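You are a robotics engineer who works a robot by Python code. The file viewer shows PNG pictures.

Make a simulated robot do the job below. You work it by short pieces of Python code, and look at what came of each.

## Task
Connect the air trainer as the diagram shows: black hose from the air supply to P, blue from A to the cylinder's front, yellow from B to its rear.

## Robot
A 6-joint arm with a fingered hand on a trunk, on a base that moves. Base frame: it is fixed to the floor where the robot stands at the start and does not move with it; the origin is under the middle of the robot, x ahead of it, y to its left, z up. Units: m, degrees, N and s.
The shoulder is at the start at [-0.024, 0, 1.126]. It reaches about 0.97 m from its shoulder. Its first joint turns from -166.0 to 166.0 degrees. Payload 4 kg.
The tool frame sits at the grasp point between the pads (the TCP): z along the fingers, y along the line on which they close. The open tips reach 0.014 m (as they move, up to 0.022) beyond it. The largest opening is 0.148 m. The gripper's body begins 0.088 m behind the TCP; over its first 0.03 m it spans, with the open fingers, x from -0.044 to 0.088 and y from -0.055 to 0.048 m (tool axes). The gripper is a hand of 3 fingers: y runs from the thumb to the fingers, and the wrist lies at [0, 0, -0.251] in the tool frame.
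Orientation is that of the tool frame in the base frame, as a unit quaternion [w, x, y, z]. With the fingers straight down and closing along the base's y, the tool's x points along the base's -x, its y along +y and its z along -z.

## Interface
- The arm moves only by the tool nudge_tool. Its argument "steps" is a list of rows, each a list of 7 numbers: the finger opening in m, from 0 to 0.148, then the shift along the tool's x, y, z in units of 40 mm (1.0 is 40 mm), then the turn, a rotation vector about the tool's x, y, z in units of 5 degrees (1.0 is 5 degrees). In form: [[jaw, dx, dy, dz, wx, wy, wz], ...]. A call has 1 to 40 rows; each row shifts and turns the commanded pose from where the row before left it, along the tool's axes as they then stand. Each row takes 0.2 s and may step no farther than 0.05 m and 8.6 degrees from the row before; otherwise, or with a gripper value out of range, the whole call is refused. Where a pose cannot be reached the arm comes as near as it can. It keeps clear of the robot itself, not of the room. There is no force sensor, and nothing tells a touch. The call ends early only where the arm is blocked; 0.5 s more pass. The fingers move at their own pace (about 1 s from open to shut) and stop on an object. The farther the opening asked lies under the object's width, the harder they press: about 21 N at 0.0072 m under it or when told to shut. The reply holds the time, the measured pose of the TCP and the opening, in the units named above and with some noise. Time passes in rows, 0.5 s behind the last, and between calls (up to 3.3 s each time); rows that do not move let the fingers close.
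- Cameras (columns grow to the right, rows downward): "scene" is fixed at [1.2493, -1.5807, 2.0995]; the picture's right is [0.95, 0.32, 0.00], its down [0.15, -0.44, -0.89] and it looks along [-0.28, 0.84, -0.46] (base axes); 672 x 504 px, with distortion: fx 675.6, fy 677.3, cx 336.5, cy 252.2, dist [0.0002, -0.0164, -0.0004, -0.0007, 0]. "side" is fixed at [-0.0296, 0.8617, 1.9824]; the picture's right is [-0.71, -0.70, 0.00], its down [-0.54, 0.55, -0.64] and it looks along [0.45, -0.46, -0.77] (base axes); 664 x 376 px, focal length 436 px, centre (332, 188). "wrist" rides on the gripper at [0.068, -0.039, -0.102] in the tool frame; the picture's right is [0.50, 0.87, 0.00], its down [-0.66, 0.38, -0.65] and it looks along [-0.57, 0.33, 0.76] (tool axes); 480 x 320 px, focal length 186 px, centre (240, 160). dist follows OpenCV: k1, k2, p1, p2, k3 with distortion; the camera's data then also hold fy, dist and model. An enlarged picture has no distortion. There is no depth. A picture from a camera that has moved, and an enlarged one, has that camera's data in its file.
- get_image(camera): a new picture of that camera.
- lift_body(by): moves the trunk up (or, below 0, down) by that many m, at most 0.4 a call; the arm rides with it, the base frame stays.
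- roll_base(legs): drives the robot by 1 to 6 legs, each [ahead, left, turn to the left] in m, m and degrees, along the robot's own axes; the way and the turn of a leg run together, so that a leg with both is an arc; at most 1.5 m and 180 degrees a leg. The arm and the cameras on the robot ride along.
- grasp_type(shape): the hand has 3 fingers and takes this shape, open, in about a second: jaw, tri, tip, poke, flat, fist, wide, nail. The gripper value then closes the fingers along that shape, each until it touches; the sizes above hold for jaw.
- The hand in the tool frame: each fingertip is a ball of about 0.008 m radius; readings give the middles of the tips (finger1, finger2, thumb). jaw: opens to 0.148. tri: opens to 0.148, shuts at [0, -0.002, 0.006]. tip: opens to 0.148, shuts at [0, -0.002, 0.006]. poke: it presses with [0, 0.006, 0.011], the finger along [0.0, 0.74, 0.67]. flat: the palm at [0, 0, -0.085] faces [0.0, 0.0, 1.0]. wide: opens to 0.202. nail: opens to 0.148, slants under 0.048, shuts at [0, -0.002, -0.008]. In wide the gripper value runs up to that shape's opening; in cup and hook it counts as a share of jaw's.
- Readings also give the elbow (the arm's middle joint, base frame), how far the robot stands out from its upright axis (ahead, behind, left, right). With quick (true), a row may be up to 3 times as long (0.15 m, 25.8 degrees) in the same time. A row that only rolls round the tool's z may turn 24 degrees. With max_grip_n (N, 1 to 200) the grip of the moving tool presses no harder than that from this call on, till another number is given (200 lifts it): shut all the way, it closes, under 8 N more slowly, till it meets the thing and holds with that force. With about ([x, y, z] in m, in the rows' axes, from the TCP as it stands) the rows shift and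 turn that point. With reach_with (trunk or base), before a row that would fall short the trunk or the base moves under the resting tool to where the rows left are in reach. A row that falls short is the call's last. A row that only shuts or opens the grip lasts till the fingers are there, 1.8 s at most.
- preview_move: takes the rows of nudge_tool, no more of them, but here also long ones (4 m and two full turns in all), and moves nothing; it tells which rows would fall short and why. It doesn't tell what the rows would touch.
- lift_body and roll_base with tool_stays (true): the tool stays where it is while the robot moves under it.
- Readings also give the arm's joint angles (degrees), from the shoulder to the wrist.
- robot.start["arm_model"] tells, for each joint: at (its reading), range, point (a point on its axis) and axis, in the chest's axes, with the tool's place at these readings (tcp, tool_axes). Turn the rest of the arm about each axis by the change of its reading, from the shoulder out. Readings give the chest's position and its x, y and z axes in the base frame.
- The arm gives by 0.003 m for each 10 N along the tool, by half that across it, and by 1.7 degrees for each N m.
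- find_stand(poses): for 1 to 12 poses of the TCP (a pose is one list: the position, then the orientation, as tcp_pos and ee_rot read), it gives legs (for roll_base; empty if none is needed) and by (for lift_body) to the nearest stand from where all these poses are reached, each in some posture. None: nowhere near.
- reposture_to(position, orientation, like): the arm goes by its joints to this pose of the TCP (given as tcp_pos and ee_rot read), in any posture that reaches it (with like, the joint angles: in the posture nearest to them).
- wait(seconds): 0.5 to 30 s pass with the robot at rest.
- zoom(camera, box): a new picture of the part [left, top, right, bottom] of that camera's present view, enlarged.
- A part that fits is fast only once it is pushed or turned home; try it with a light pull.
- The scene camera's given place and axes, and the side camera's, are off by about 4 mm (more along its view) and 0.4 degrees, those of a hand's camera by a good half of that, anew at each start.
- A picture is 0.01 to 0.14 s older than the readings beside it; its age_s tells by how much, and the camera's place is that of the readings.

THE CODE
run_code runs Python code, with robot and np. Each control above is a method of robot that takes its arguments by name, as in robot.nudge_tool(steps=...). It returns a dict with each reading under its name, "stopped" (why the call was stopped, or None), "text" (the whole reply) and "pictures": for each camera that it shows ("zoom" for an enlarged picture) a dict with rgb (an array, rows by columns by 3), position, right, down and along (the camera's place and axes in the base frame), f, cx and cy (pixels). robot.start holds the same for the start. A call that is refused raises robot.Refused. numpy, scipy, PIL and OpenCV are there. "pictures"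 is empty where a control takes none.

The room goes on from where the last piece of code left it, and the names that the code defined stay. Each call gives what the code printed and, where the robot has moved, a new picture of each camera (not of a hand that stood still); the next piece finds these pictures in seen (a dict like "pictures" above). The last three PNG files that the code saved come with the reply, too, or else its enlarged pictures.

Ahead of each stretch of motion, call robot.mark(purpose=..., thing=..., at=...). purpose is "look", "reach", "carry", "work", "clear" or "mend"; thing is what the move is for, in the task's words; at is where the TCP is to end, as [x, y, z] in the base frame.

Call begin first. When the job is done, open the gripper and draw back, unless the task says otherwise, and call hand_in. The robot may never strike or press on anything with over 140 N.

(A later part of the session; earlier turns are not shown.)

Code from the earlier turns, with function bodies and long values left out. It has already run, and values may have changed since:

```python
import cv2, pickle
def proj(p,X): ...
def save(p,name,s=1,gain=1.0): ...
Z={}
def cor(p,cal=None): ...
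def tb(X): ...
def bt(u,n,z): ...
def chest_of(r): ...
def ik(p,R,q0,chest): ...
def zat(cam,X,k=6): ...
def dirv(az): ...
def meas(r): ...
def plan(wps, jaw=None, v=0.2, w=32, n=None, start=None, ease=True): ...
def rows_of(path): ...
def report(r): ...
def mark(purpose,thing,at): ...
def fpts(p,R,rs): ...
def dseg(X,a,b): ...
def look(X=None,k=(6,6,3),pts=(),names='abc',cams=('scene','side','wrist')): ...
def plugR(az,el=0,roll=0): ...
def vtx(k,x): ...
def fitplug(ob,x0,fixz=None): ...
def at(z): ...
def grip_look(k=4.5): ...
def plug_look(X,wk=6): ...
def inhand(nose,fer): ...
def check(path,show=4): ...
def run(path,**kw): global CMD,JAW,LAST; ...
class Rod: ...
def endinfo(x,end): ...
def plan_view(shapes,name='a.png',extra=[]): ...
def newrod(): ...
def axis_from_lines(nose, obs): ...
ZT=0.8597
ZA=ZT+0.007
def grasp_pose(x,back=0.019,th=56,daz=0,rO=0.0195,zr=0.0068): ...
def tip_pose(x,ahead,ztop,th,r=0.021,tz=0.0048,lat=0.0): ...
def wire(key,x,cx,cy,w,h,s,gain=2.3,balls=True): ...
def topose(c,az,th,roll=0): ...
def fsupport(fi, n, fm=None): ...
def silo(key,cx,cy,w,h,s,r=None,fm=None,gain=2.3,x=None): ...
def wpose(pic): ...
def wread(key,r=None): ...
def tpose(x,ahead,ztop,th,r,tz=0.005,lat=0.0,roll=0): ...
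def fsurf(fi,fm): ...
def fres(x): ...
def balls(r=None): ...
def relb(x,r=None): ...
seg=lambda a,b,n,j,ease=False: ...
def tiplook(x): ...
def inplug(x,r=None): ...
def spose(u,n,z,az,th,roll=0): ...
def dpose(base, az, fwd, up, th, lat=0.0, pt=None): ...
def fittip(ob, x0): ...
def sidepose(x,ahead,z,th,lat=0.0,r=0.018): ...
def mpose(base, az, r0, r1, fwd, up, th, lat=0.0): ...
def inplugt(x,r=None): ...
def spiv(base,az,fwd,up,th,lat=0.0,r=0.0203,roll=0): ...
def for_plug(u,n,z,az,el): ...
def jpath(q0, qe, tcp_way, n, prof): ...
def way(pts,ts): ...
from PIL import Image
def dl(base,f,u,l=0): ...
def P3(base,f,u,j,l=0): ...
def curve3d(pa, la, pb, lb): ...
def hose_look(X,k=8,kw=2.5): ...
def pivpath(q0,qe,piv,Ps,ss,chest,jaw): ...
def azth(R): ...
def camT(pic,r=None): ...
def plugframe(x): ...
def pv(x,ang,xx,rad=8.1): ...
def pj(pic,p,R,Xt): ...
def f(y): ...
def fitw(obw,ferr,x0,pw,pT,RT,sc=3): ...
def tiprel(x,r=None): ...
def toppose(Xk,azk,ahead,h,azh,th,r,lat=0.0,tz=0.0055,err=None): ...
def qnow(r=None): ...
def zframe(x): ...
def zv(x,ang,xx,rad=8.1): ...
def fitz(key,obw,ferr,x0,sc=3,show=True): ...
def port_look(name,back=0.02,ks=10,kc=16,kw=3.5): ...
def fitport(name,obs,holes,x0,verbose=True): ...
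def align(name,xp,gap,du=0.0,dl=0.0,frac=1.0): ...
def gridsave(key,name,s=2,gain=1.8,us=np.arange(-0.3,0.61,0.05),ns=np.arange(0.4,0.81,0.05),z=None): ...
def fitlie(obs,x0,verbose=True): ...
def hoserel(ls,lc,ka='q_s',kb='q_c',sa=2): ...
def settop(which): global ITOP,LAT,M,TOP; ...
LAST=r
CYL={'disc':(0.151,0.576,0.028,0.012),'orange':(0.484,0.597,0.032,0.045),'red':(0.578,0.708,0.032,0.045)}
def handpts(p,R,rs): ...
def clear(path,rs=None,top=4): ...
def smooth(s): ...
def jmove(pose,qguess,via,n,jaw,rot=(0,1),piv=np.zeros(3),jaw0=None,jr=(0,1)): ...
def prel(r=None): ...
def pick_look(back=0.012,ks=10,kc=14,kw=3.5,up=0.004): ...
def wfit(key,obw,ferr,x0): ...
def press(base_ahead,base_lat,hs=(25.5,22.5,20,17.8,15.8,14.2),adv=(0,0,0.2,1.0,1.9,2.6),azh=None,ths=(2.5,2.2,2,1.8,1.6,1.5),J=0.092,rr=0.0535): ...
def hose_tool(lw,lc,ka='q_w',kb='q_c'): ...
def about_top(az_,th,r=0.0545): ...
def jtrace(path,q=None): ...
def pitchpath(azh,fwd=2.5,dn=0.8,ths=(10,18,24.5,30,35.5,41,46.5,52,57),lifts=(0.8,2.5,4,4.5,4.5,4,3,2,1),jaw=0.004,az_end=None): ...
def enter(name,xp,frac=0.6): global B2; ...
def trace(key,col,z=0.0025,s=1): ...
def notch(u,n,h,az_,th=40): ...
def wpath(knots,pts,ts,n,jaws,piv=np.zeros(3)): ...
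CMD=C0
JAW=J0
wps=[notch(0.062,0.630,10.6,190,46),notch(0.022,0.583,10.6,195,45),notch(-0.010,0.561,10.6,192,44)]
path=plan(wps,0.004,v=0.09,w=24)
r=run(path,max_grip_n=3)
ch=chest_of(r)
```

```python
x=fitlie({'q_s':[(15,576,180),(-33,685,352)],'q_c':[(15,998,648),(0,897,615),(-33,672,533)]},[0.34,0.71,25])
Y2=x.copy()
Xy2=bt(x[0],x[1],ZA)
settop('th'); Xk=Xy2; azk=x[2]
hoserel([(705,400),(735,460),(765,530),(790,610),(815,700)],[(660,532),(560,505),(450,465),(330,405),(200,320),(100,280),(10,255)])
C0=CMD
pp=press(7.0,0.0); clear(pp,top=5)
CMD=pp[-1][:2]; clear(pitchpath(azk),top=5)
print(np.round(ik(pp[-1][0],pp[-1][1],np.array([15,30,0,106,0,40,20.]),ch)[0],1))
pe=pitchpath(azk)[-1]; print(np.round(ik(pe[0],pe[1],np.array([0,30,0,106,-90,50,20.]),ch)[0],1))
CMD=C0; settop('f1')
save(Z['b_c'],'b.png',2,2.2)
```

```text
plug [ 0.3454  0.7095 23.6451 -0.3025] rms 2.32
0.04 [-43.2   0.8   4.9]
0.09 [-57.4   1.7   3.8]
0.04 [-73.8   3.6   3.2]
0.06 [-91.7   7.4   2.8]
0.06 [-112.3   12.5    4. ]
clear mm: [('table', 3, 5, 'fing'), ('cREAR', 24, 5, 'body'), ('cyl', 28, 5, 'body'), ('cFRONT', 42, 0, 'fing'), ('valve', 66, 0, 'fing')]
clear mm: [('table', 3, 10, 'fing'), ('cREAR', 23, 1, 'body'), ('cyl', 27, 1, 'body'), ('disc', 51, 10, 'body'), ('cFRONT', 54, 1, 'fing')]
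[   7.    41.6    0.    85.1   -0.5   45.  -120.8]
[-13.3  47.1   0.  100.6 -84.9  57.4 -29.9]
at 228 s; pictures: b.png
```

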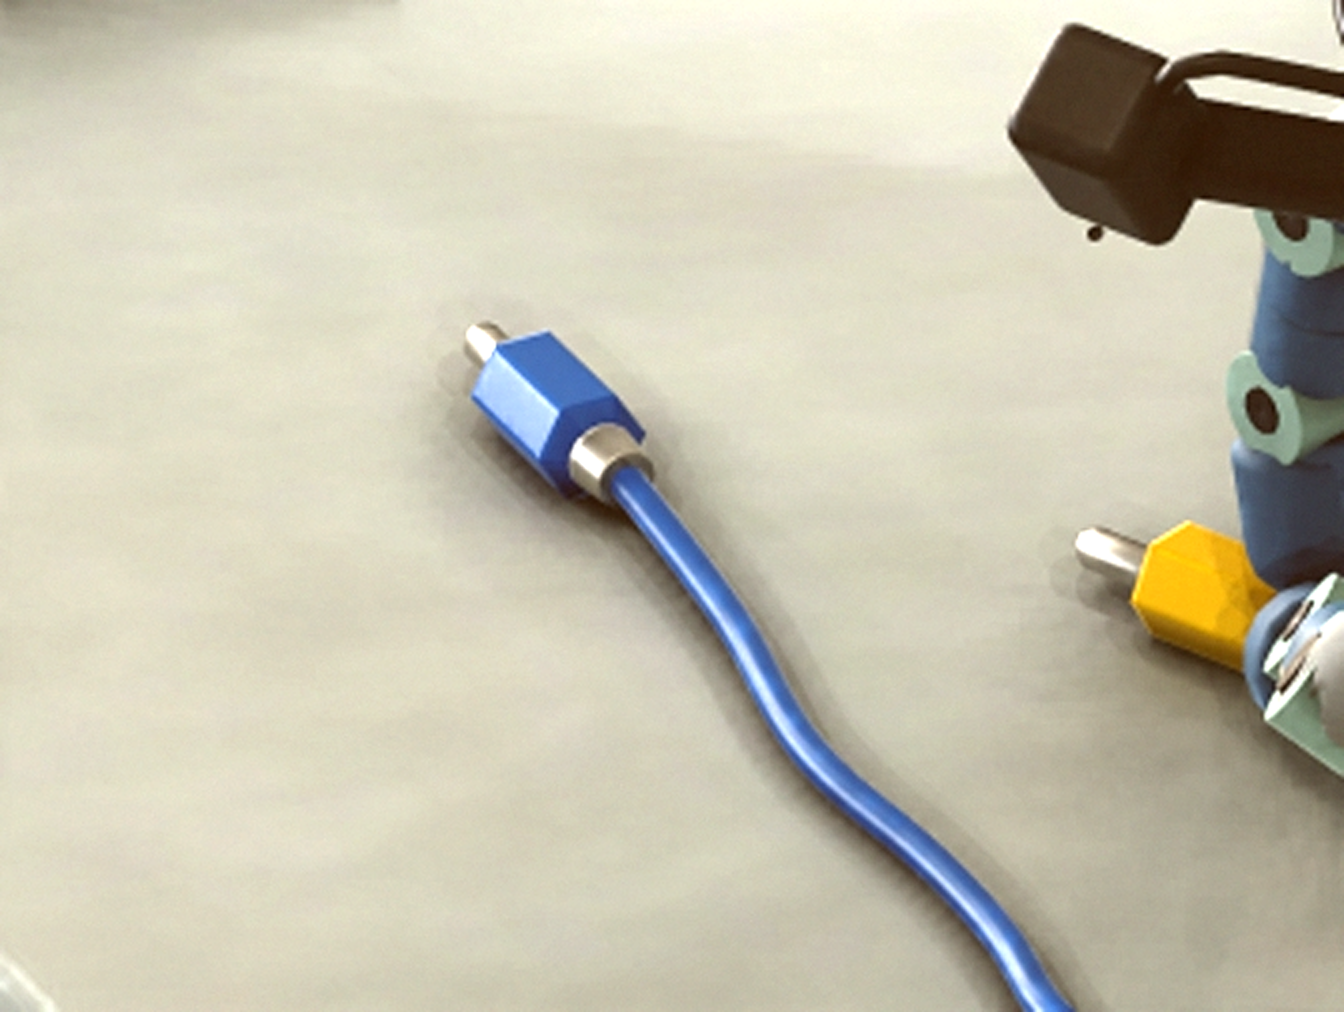

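```python
x=fitlie({'b_s':[(15,781,716),(0,770,640),(-33,740,467)],'b_c':[(15,481,336),(-33,626,476)]},[-0.143,0.497,180])
Xk=bt(x[0],x[1],ZA); azk=x[2]
hoserel([(733,400),(727,320),(727,230),(729,150),(712,30)],[(626,478),(690,570),(745,650),(790,730),(840,790),(930,870),(1000,950),(1045,1005)],'b_s','b_c')
res=curve3d(cor(Z['b_s']),np.array([(478,246),(443,185)])/2,cor(Z['b_c']),np.array([(1078,541),(1160,570)])/2)
for e,X in res: print(round(e*1e3,1),np.round(tb(X)-[0,0,ZT],4))
CYL['y1']=(tb(res[0][1])[0],tb(res[0][1])[1],0.003,0.011); CYL['y1h']=(tb(res[1][1])[0]+0.008,tb(res[1][1])[1]+0.003,0.009,0.015)
C0=CMD
pp=press(7.0,0.0); clear(pp,top=5)
CMD=pp[-1][:2]; pq=pitchpath(azk); clear(pq,top=5); CMD=C0
print(np.round(ik(pp[-1][0],pp[-1][1],np.array([-40,30,0,106,0,40,13.]),ch)[0],1))
Q=jtrace(pq,ik(pp[-1][0],pp[-1][1],np.array([-40,30,0,106,0,40,13.]),ch)[0]); print(np.round(Q))
```

```text
plug [ -0.1429   0.4982 179.8295   0.2461] rms 2.26
0.02 [-47.8   0.8   5. ]
0.01 [-64.9   2.2   3.2]
0.03 [-83.6   5.    2.9]
0.03 [-100.7    7.9    2.3]
0.05 [-127.2    8.3    1.7]
0.0 [-0.0603  0.5426  0.0077]
0.5 [-0.0472  0.548   0.0083]
clear mm: [('y1', -1, 4, 'fing'), ('table', 3, 5, 'fing'), ('y1h', 11, 3, 'fing'), ('board', 122, 5, 'fing'), ('disc', 178, 2, 'fing')]
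clear mm: [('y1h', 0, 10, 'fing'), ('y1', 0, 10, 'fing'), ('table', 3, 10, 'fing'), ('disc', 98, 10, 'body'), ('board', 143, 1, 'fing')]
[-40.1  34.    0.  105.1  -6.6  34.3  14.8]
end q [ -15.8   40.5    0.   122.2   98.5   52.9 -108.6] max step [ 3.6  2.7  0.   5.  22.4  7.9 24.3]
[[ -40.   34.    0.  105.   -7.   34.   15.]
 [ -40.   34.    0.  105.   -7.   34.   15.]
 [ -40.   34.    0.  105.   -7.   34.   15.]
 [ -37.   32.    0.  110.    8.   27.   -1.]
 [ -33.   31.    0.  114.   30.   22.  -25.]
 [ -30.   30.    0.  117.   52.   22.  -49.]
 [ -28.   31.    0.  119.   68.   25.  -67.]
 [ -25.   32.    0.  120.   80.   29.  -81.]
 [ -22.   33.    0.  121.   88.   35.  -91.]
 [ -20.   35.    0.  122.   94.   41.  -99.]
 [ -18.   38.    0.  122.   97.   47. -104.]
 [ -16.   41.    0.  122.   99.   53. -109.]]
at 228 s; pictures: none, as the robot has not moved
```

```python
set_=[notch(-0.0100,0.5645,10.6,190,44)+(0.004,),notch(-0.0098,0.5695,10.6,187.5,44)+(0.004,),notch(-0.0095,0.572,10.6,186,44)+(0.004,)]
rel=[notch(-0.0095,0.572,11.4,186,44)+(0.012,),notch(-0.009,0.572,14,186,44)+(0.02,),notch(-0.008,0.571,22,186,43)+(0.026,)]
C0=CMD;J0=JAW; CMD=rel[-1][:2]; JAW=0.026
hov=toppose(Xk,azk,7,30,azk,2.5,0.0535,err=np.zeros(3))
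qh=ik(*hov,np.array([-40,34,0,105,-7,34,15.]),ch)[0]
ph=wpath([(55,42,-70),(22,33,-22),qh[4:]],[bt(-0.022,0.550,ZT+0.058),bt(-0.074,0.508,ZT+0.060),hov[0]],[0.3,0.66,1.0],11,[0.045,0.085,0.092])
CMD=C0;JAW=J0
CYL['y1']=(-0.061,0.559,0.003,0.011); CYL['y1h']=(-0.04,0.565,0.009,0.015); CYL['blk']=(-0.07,0.61,0.012,0.045)
clear(ph,top=5)
print(robot.preview_move(steps=rows_of(set_+rel+ph))['text'][:60])
mark('carry','yellow hose',set_[-1][0]); r=run(set_+rel[:1])
mark('reach','blue hose',ph[-1][0]); r=run(rel[1:]+ph,quick=True,max_grip_n=1.5); ch=chest_of(r)
prel(); pick_look(0.012,7,12,3.5)
```

```text
end q [-39.6  31.8   0.  106.   -5.   34.9  13. ] max step [ 5.1  2.6  0.   1.7  9.6  3.  14.2] row mm/deg [9.0, 13.0, 12.0, 12.0, 19.0, 20.0, 16.0, 10.0, 12.0, 12.0, 7.0] [1.0, 3.0, 3.0, 4.0, 5.0, 6.0, 5.0, 4.0, 5.0, 4.0, 2.0]
clear mm: [('y1', 12, 10, 'fing'), ('table', 18, 10, 'fing'), ('y1h', 19, 10, 'fing'), ('blk', 33, 8, 'fing'), ('disc', 70, 0, 'body')]
every row is in reach
fingertips at the last pose, as now be
t 228.8 stopped None tcp [ -9.0053 573.2481 879.1   ] err mm [ 1.3858  1.3417 -0.7892] err deg [-0.03  0.12  0.09]
 grip 0.0127 tips(top,lat,z) [[13.9, -0.3, 6.3], [-7.2, 12.1, 5.9], [-7.1, -11.9, 6.9]] q [-7.5, 39.2, 0.0, 107.7, 65.8, 48.5, -84.8]
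t 231.9 stopped None tcp [-95.8382 498.4362 893.2   ] err mm [0.4189 0.4126 0.3389] err deg [ 0.16 -0.14 -0.25]
 grip 0.0915 tips(top,lat,z) [[53.4, 0.2, 5.8], [-26.7, 47.0, 6.2], [-27.5, -47.0, 6.4]] q [-39.8, 31.9, 0.0, 105.9, -5.6, 34.9, 13.8]
tips rel plug (ahead,left,height): top [np.float64(6.5), np.float64(-0.9), np.float64(29.9)] others [[np.float64(-73.7), np.float64(-47.3), np.float64(26.3)], [np.float64(-74.1), np.float64(46.7), np.float64(25.8)]]
at 232 s; pictures: scene, wrist, side, a.png, b.png, c.png
```

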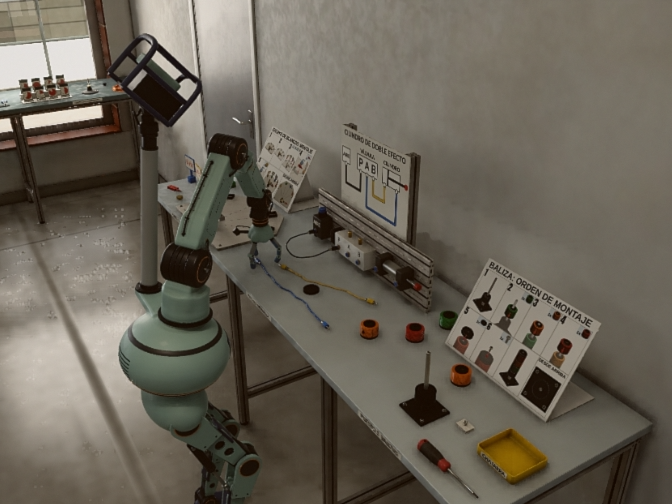

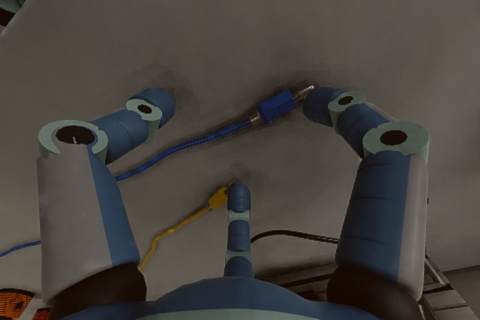

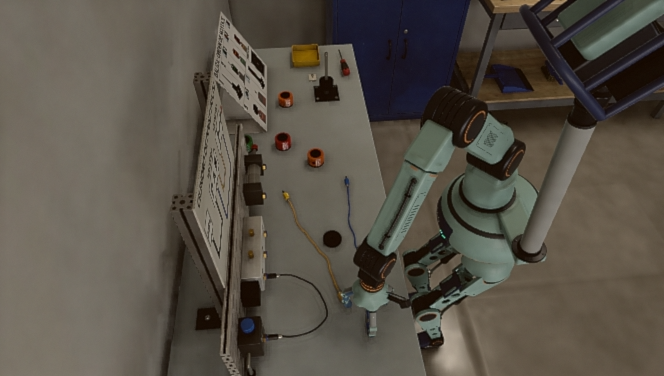

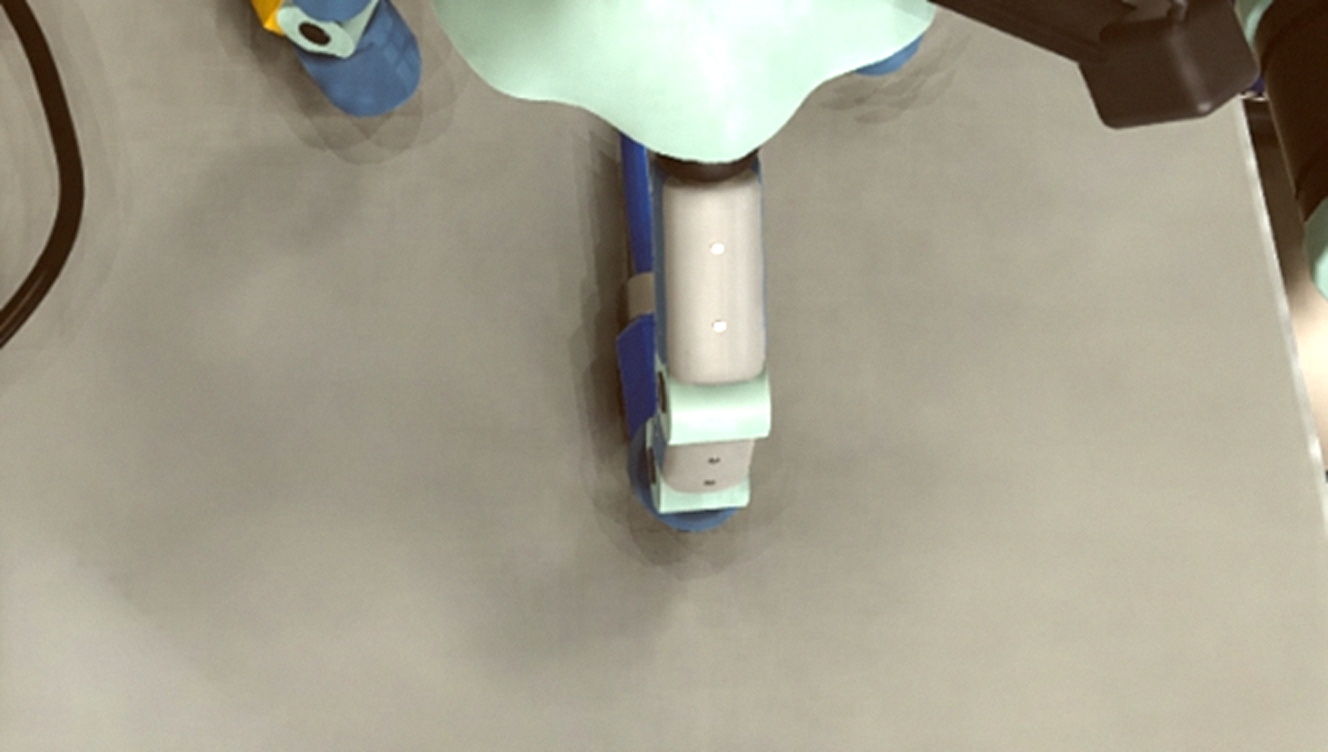

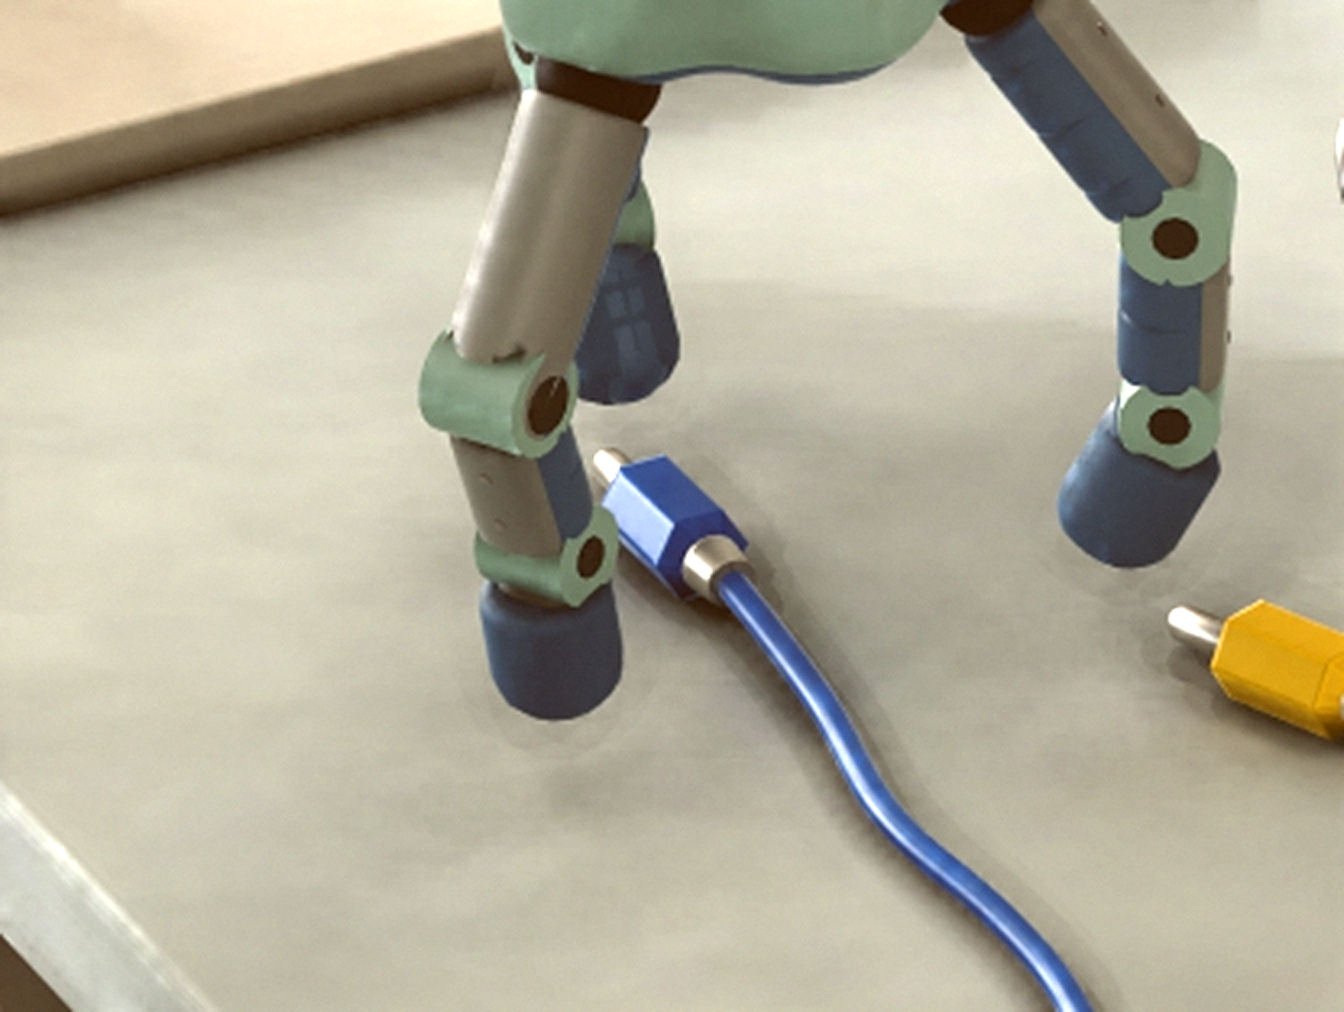

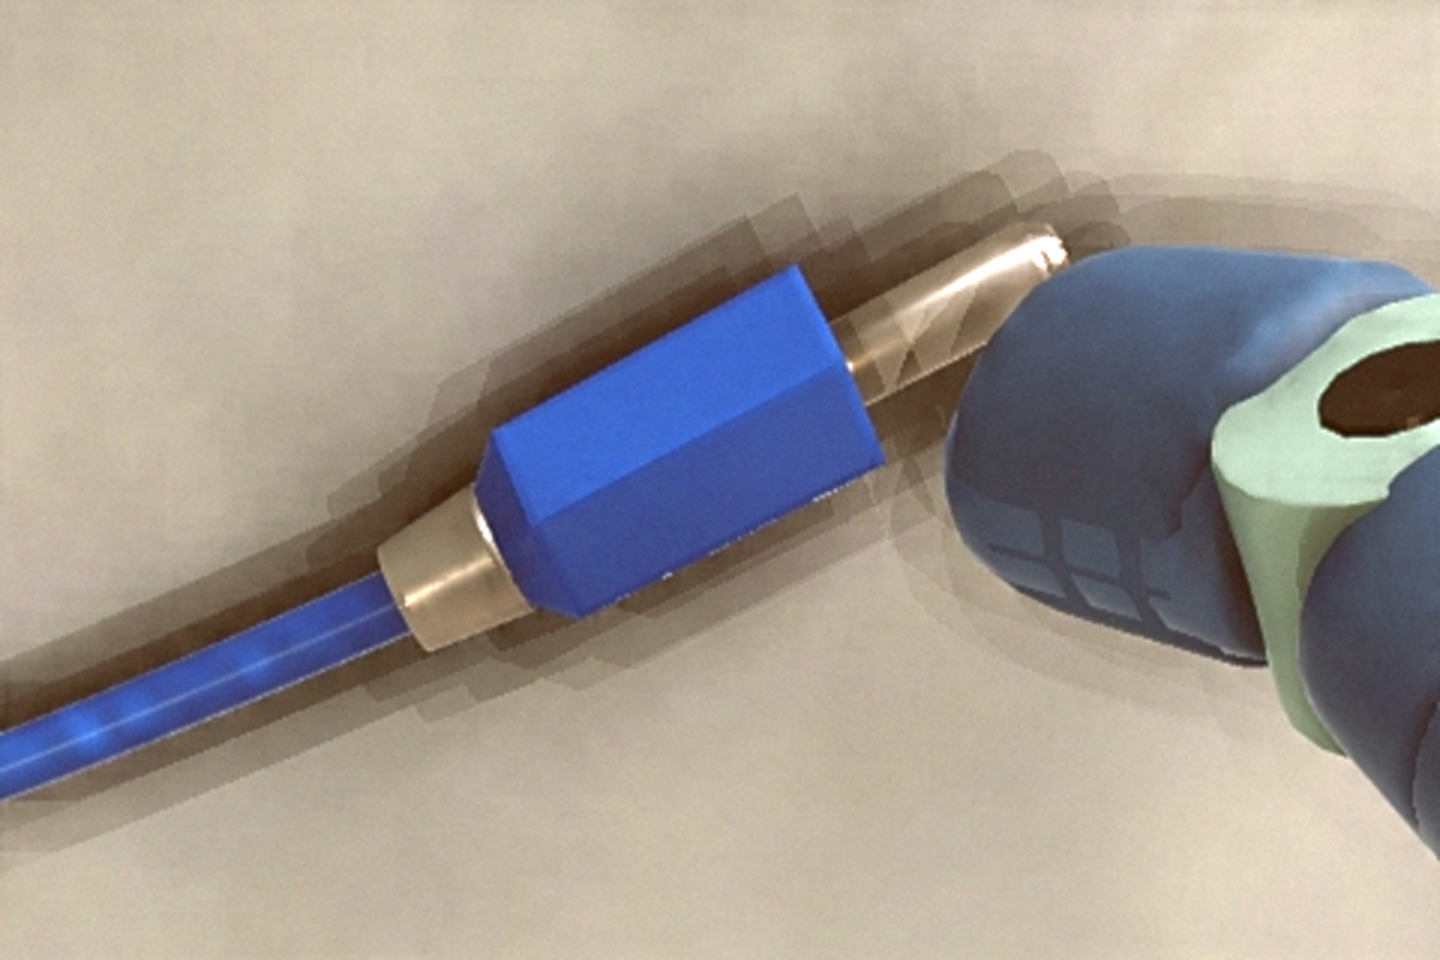

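```python
Xn,an,xx=wfit('q_w',[(90,0,797,265),(30,0,848,365),(-30,0,884,463),(90,-22,497,430),(30,-22,535,525),(-30,-22,581,617)],[(15,1052,249),(-33,403,600)],[46,0,28,2,0,0])
```

```text
[44.4 -2.4 28.   3.6  0.4 -4. ] 2.05
hex front [-0.1413  0.4965  0.8671] h 7.4 az 179.1 el -1.2 rel old [-1.6  1.7]
  tip rel plug [ 7.6 -2.5 22.7]
  tip rel plug [-71.9 -49.9  17.3]
  tip rel plug [-73.4  44.1  17. ]
at 232 s; pictures: none, as the robot has not moved
```

```python
def overlay(key,name,s,gain,pts,rads):
    p=cor(Z[key]); im=np.clip(cv2.resize(Z[key]['rgb'],None,fx=s,fy=s,interpolation=cv2.INTER_CUBIC).astype(float)*gain,0,255).astype(np.uint8).copy()
    for X,rad in zip(pts,rads):
        x_,y_=proj(p,X)*s; rr=p['f']*s*rad/((X-p['position'])@p['along'])
        cv2.circle(im,(int(round(x_)),int(round(y_))),int(round(rr)),(255,0,0),1); cv2.circle(im,(int(round(x_)),int(round(y_))),2,(255,0,0),-1)
    Image.fromarray(im).save(name)
pm,Rm=meas(LAST); T=pm+np.array(LAST['fingertips'])@Rm.T
pts=list(T)+[Xn+dirv(an)*0.015,Xn-dirv(an)*0.033]
overlay('q_s','a.png',2,2.0,pts,[0.0095]*3+[0.003,0.0045]); overlay('q_c','b.png',2,2.2,pts,[0.0095]*3+[0.003,0.0045]); overlay('q_w','c.png',3,2.6,pts,[0.0095]*3+[0.003,0.0045])
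```

```text
at 232 s; pictures: a.png, b.png, c.png
```

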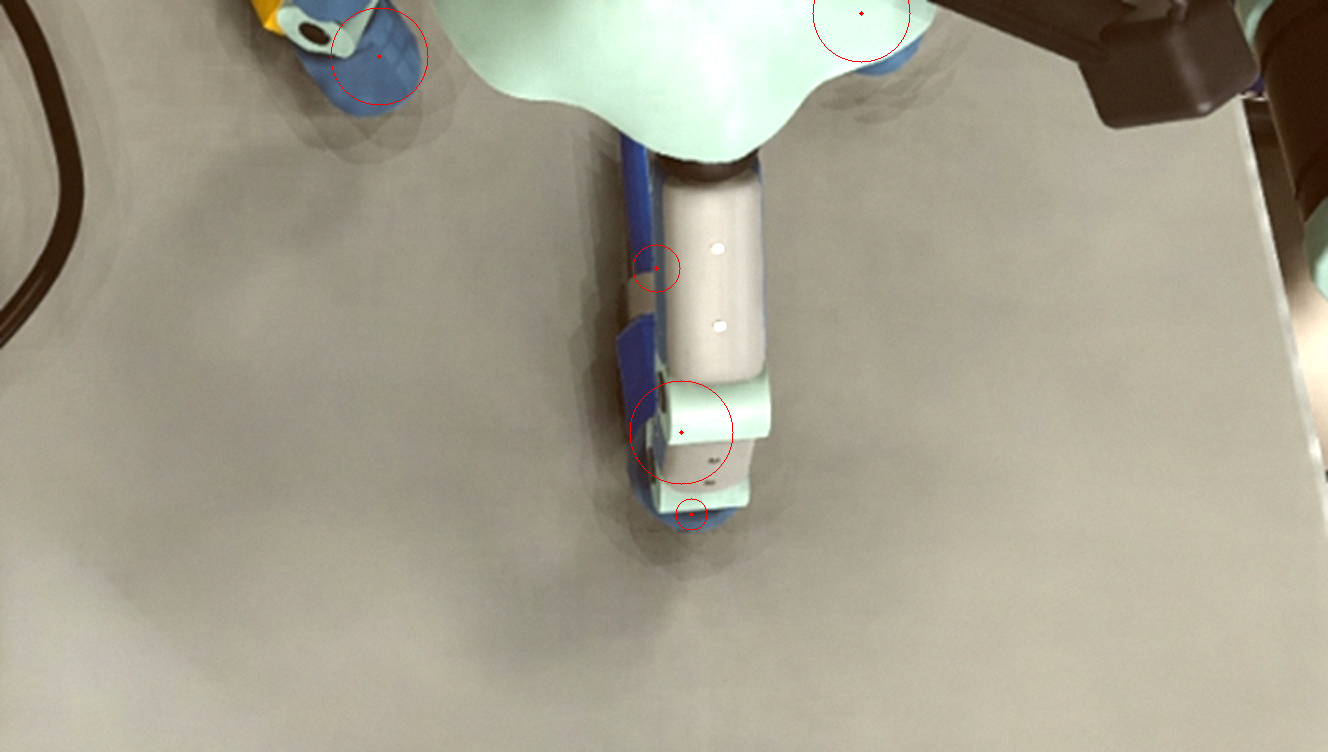

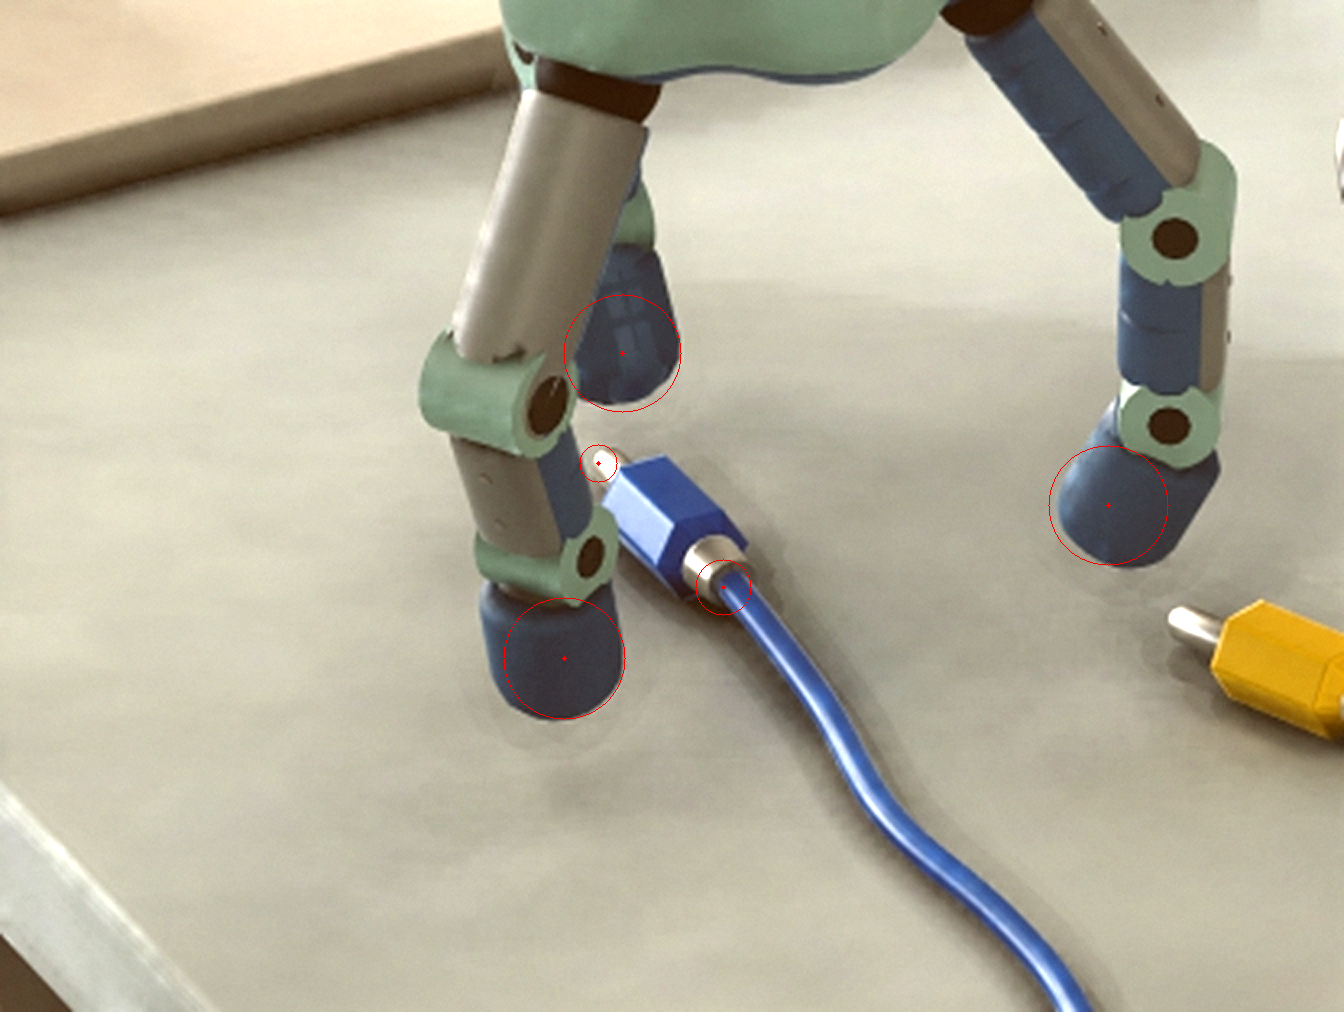

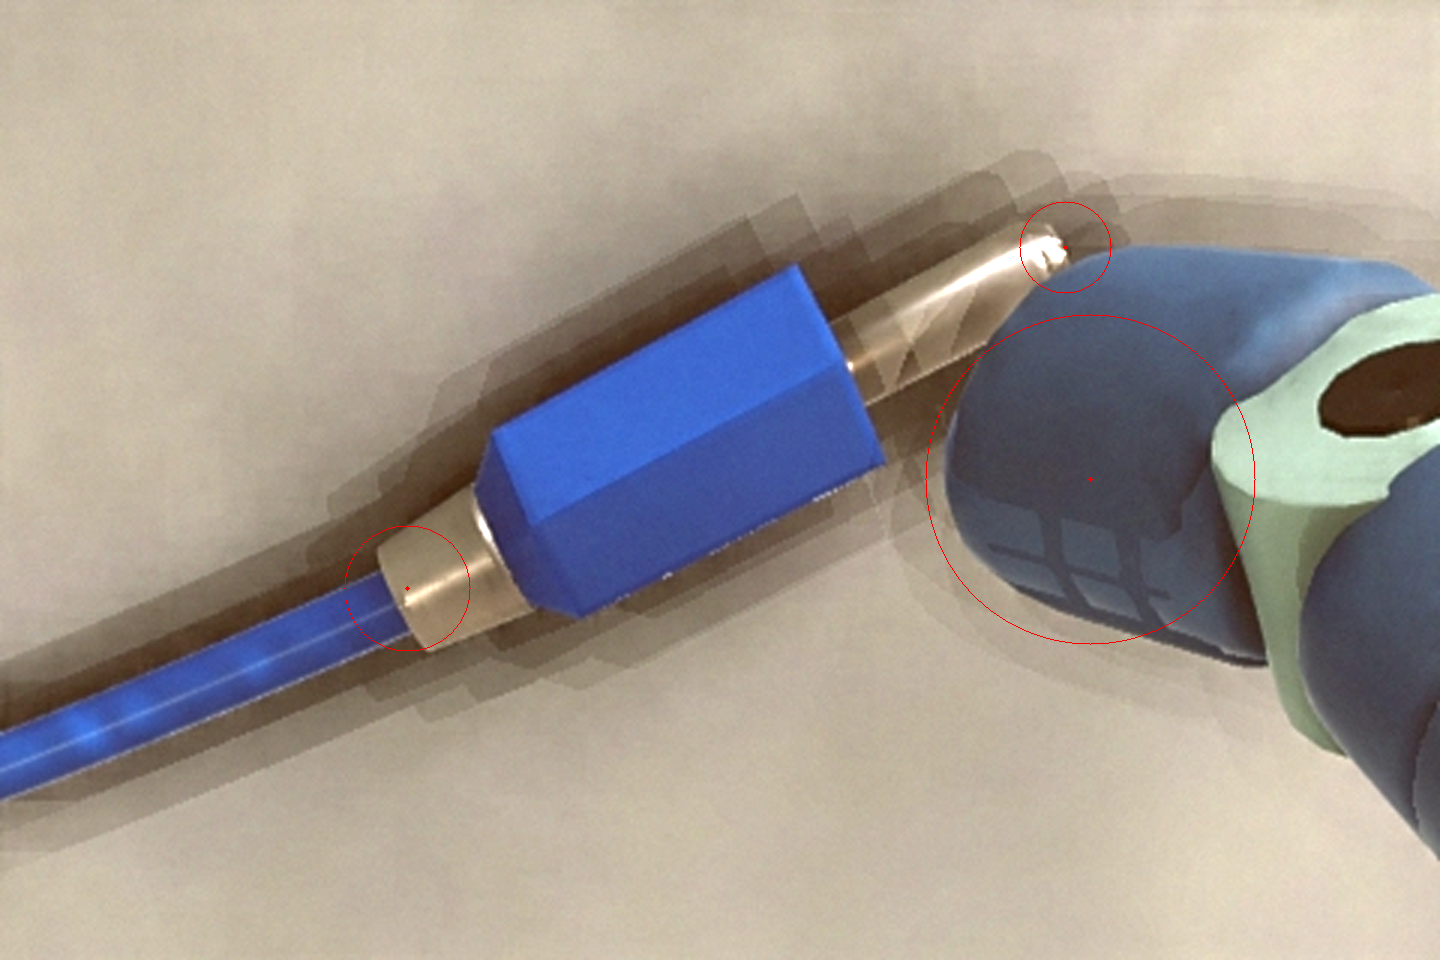

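```python
pp=press(7.4,1.8)
mark('reach','blue hose',pp[-1][0])
r=run(pp,max_grip_n=1.5); prel(); pick_look(0.03,7,12,2.4,up=0.008)
```

```text
t 233.5 stopped None tcp [-99.782  497.2333 878.2   ] err mm [-0.4561  1.0005  0.2024] err deg [ 0.1  -0.04  0.21]
 grip 0.0923 tips(top,lat,z) [[55.7, 0.1, 5.8], [-26.9, 47.0, 6.3], [-27.5, -47.0, 6.4]] q [-40.3, 33.9, 0.0, 105.4, -6.8, 34.1, 14.9]
tips rel plug (ahead,left,height): top [np.float64(12.7), np.float64(0.9), np.float64(14.1)] others [[np.float64(-69.7), np.float64(-46.4), np.float64(11.6)], [np.float64(-70.7), np.float64(47.7), np.float64(11.3)]]
at 234 s; pictures: scene, wrist, side, a.png, b.png, c.png
```

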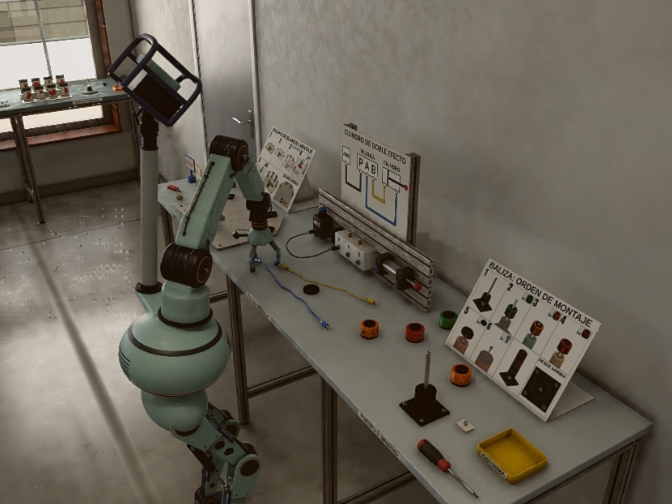

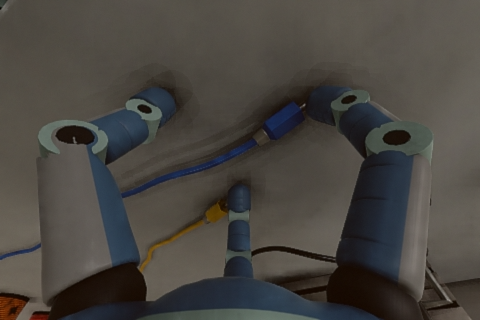

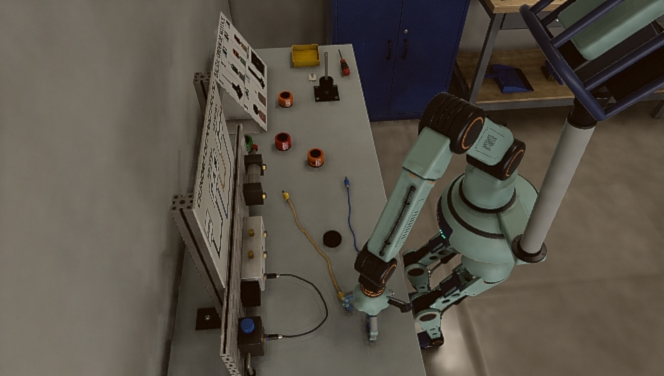

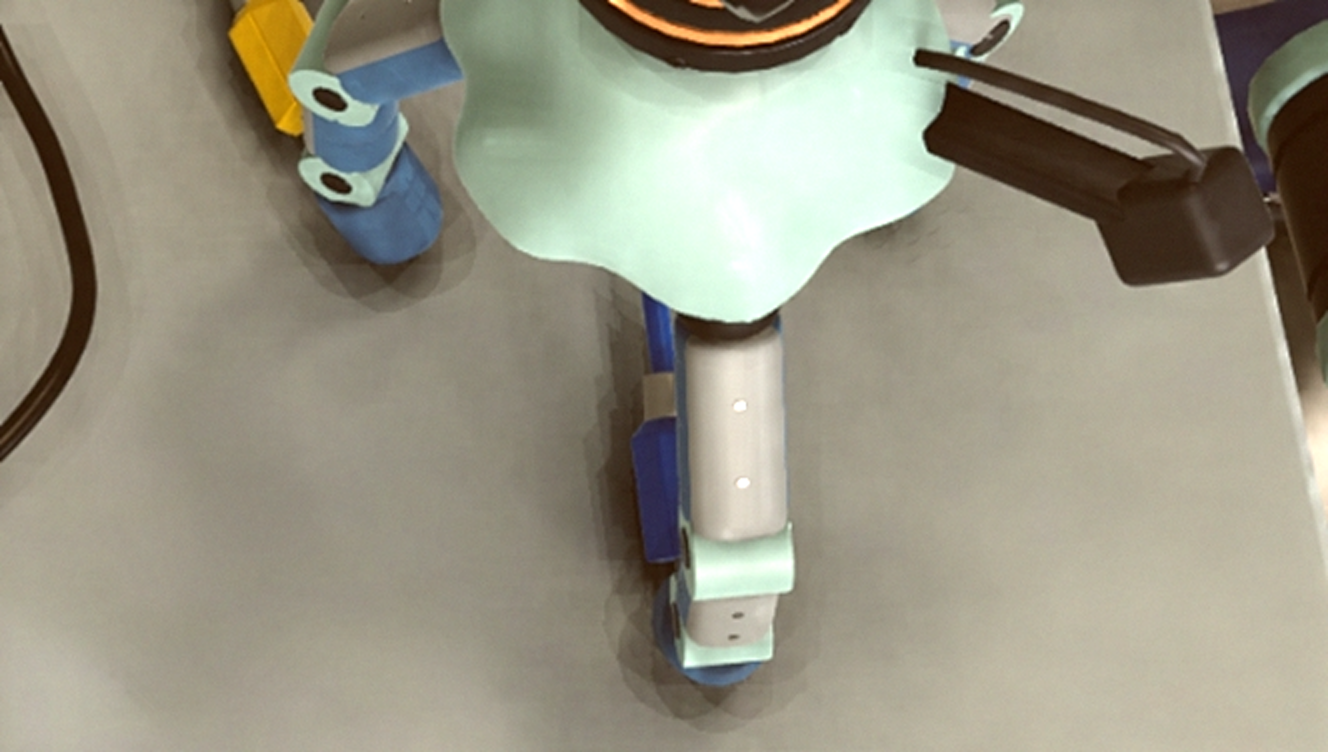

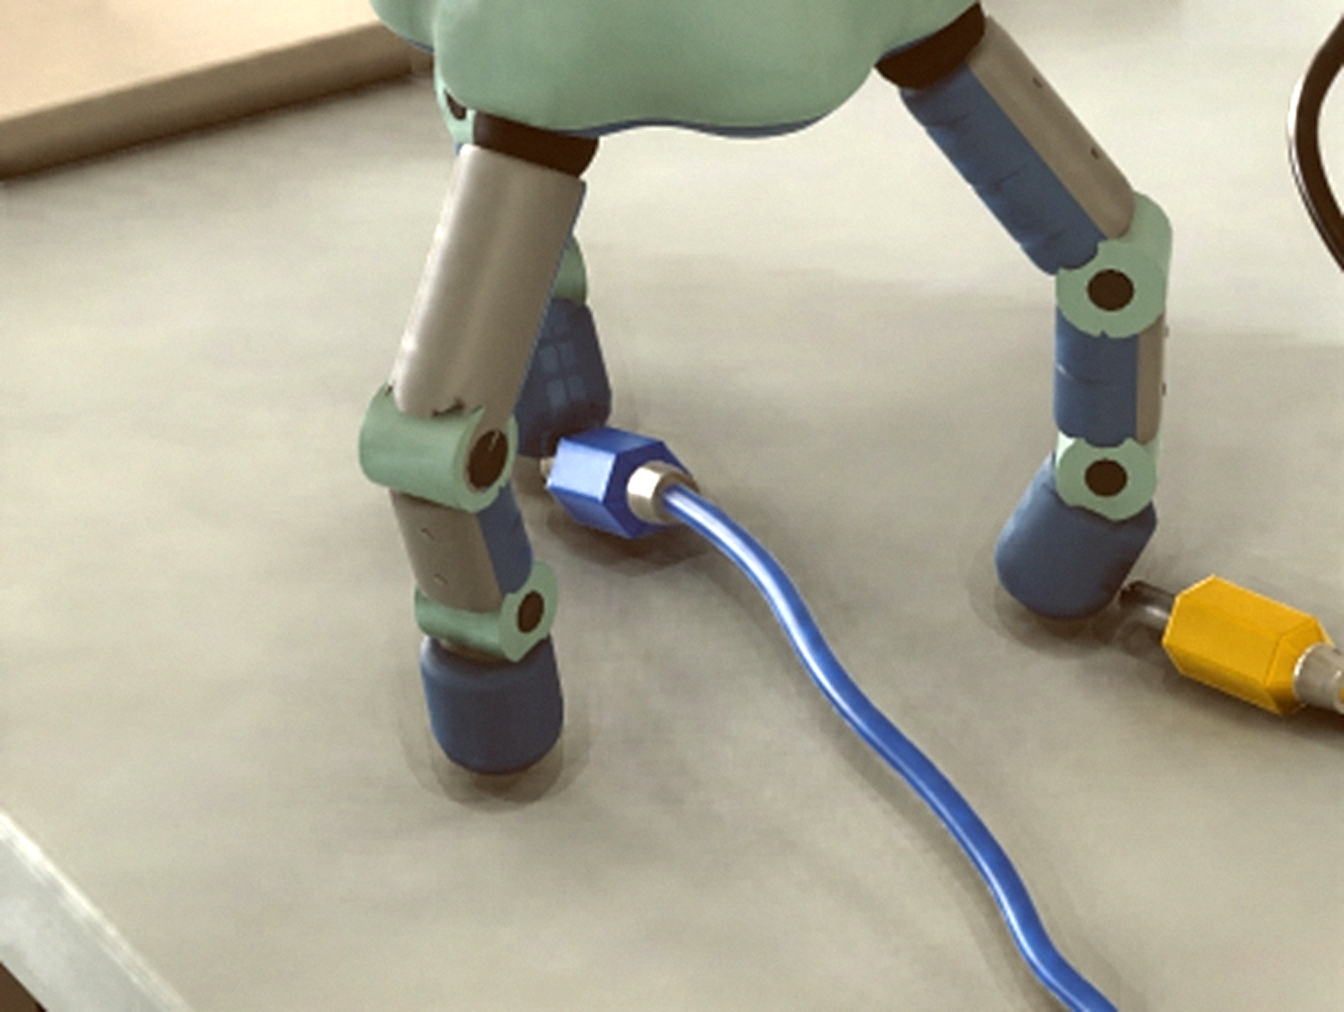

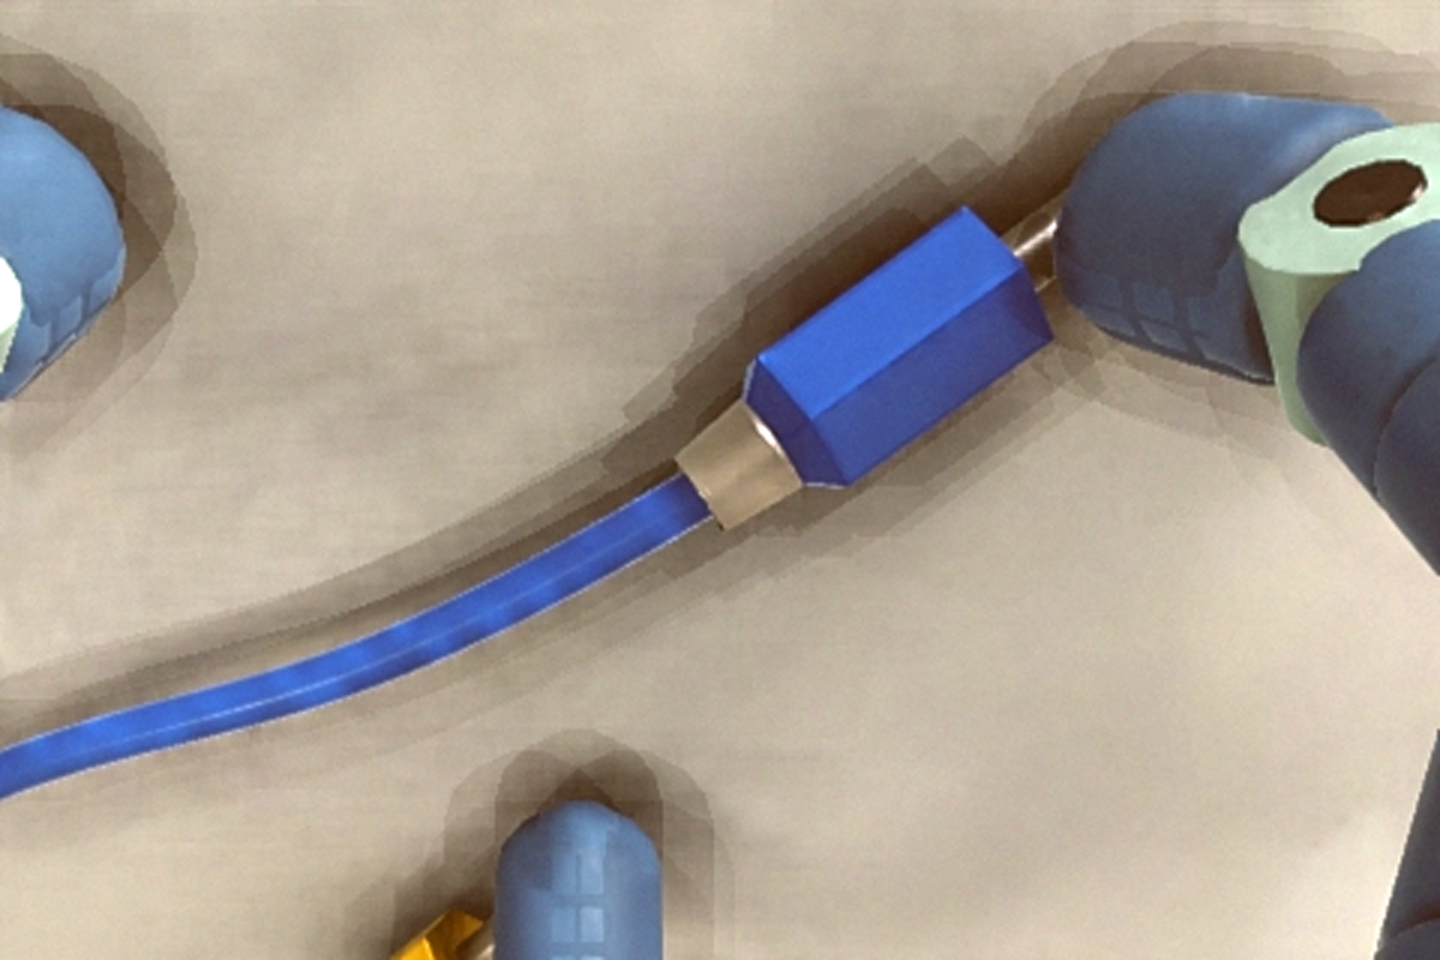

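```python
hose_tool([(700,494),(620,540),(520,595),(420,642),(300,688),(150,730),(20,768)],[(660,488),(700,512),(745,550),(785,605),(820,670),(870,730),(930,795),(985,870)])
Xn,an,xx=wfit('q_w',[(90,0,965,207),(30,0,1018,260),(-30,0,1053,337),(90,-22,762,354),(30,-22,810,419),(-30,-22,848,486)],[(-33,700,494)],[42,0,12,20,0,0])
```

```text
0.01 [ 3.7 19.1 31. ] -12.3
0.01 [ 3.8 -1.8 -2.4] 21.0
0.01 [-12.2   6.    7.7] 10.6
0.0 [-15.8  -4.4  -7.9] 26.0
0.0 [-22.9 -10.7 -16.1] 34.0
0.0 [-48.6  -5.4  -4. ] 21.2
0.0 [-66.7  -6.4  -1.6] 18.4
[43.6  0.1 12.8 19.  -1.4  1. ] 2.08
hex front [-0.1437  0.4973  0.8665] h 6.8 az -178.5 el -17.5 rel old [0.8 0.8]
  tip rel plug [ 9.1 -0.3 10.6]
  tip rel plug [-70.  -45.1 -17.1]
  tip rel plug [-68.2  49.  -16.6]
at 234 s; pictures: none, as the robot has not moved
```

```python
p,R=about_top(azk,2.0)
path=[(p,R,0.004)]*4
mark('reach','blue hose',p)
r=run(path,max_grip_n=2); prel(); pick_look(0.02,7,12,2.6,up=0.008)
```

```text
t 234.9 stopped None tcp [-99.782  497.2333 878.3   ] err mm [-0.4905  1.0006  0.7792] err deg [-0.01  0.23  0.21]
 grip 0.0674 tips(top,lat,z) [[55.0, -0.9, 6.5], [-18.5, 33.3, 6.1], [-18.4, -31.5, 6.7]] q [-40.0, 33.7, 0.0, 105.7, -5.7, 33.6, 13.7]
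tips rel plug (ahead,left,height): top [np.float64(12.0), np.float64(1.9), np.float64(14.2)] others [[np.float64(-61.3), np.float64(-32.6), np.float64(11.8)], [np.float64(-61.4), np.float64(32.2), np.float64(11.2)]]
at 237 s; pictures: scene, wrist, side, a.png, b.png, c.png
```

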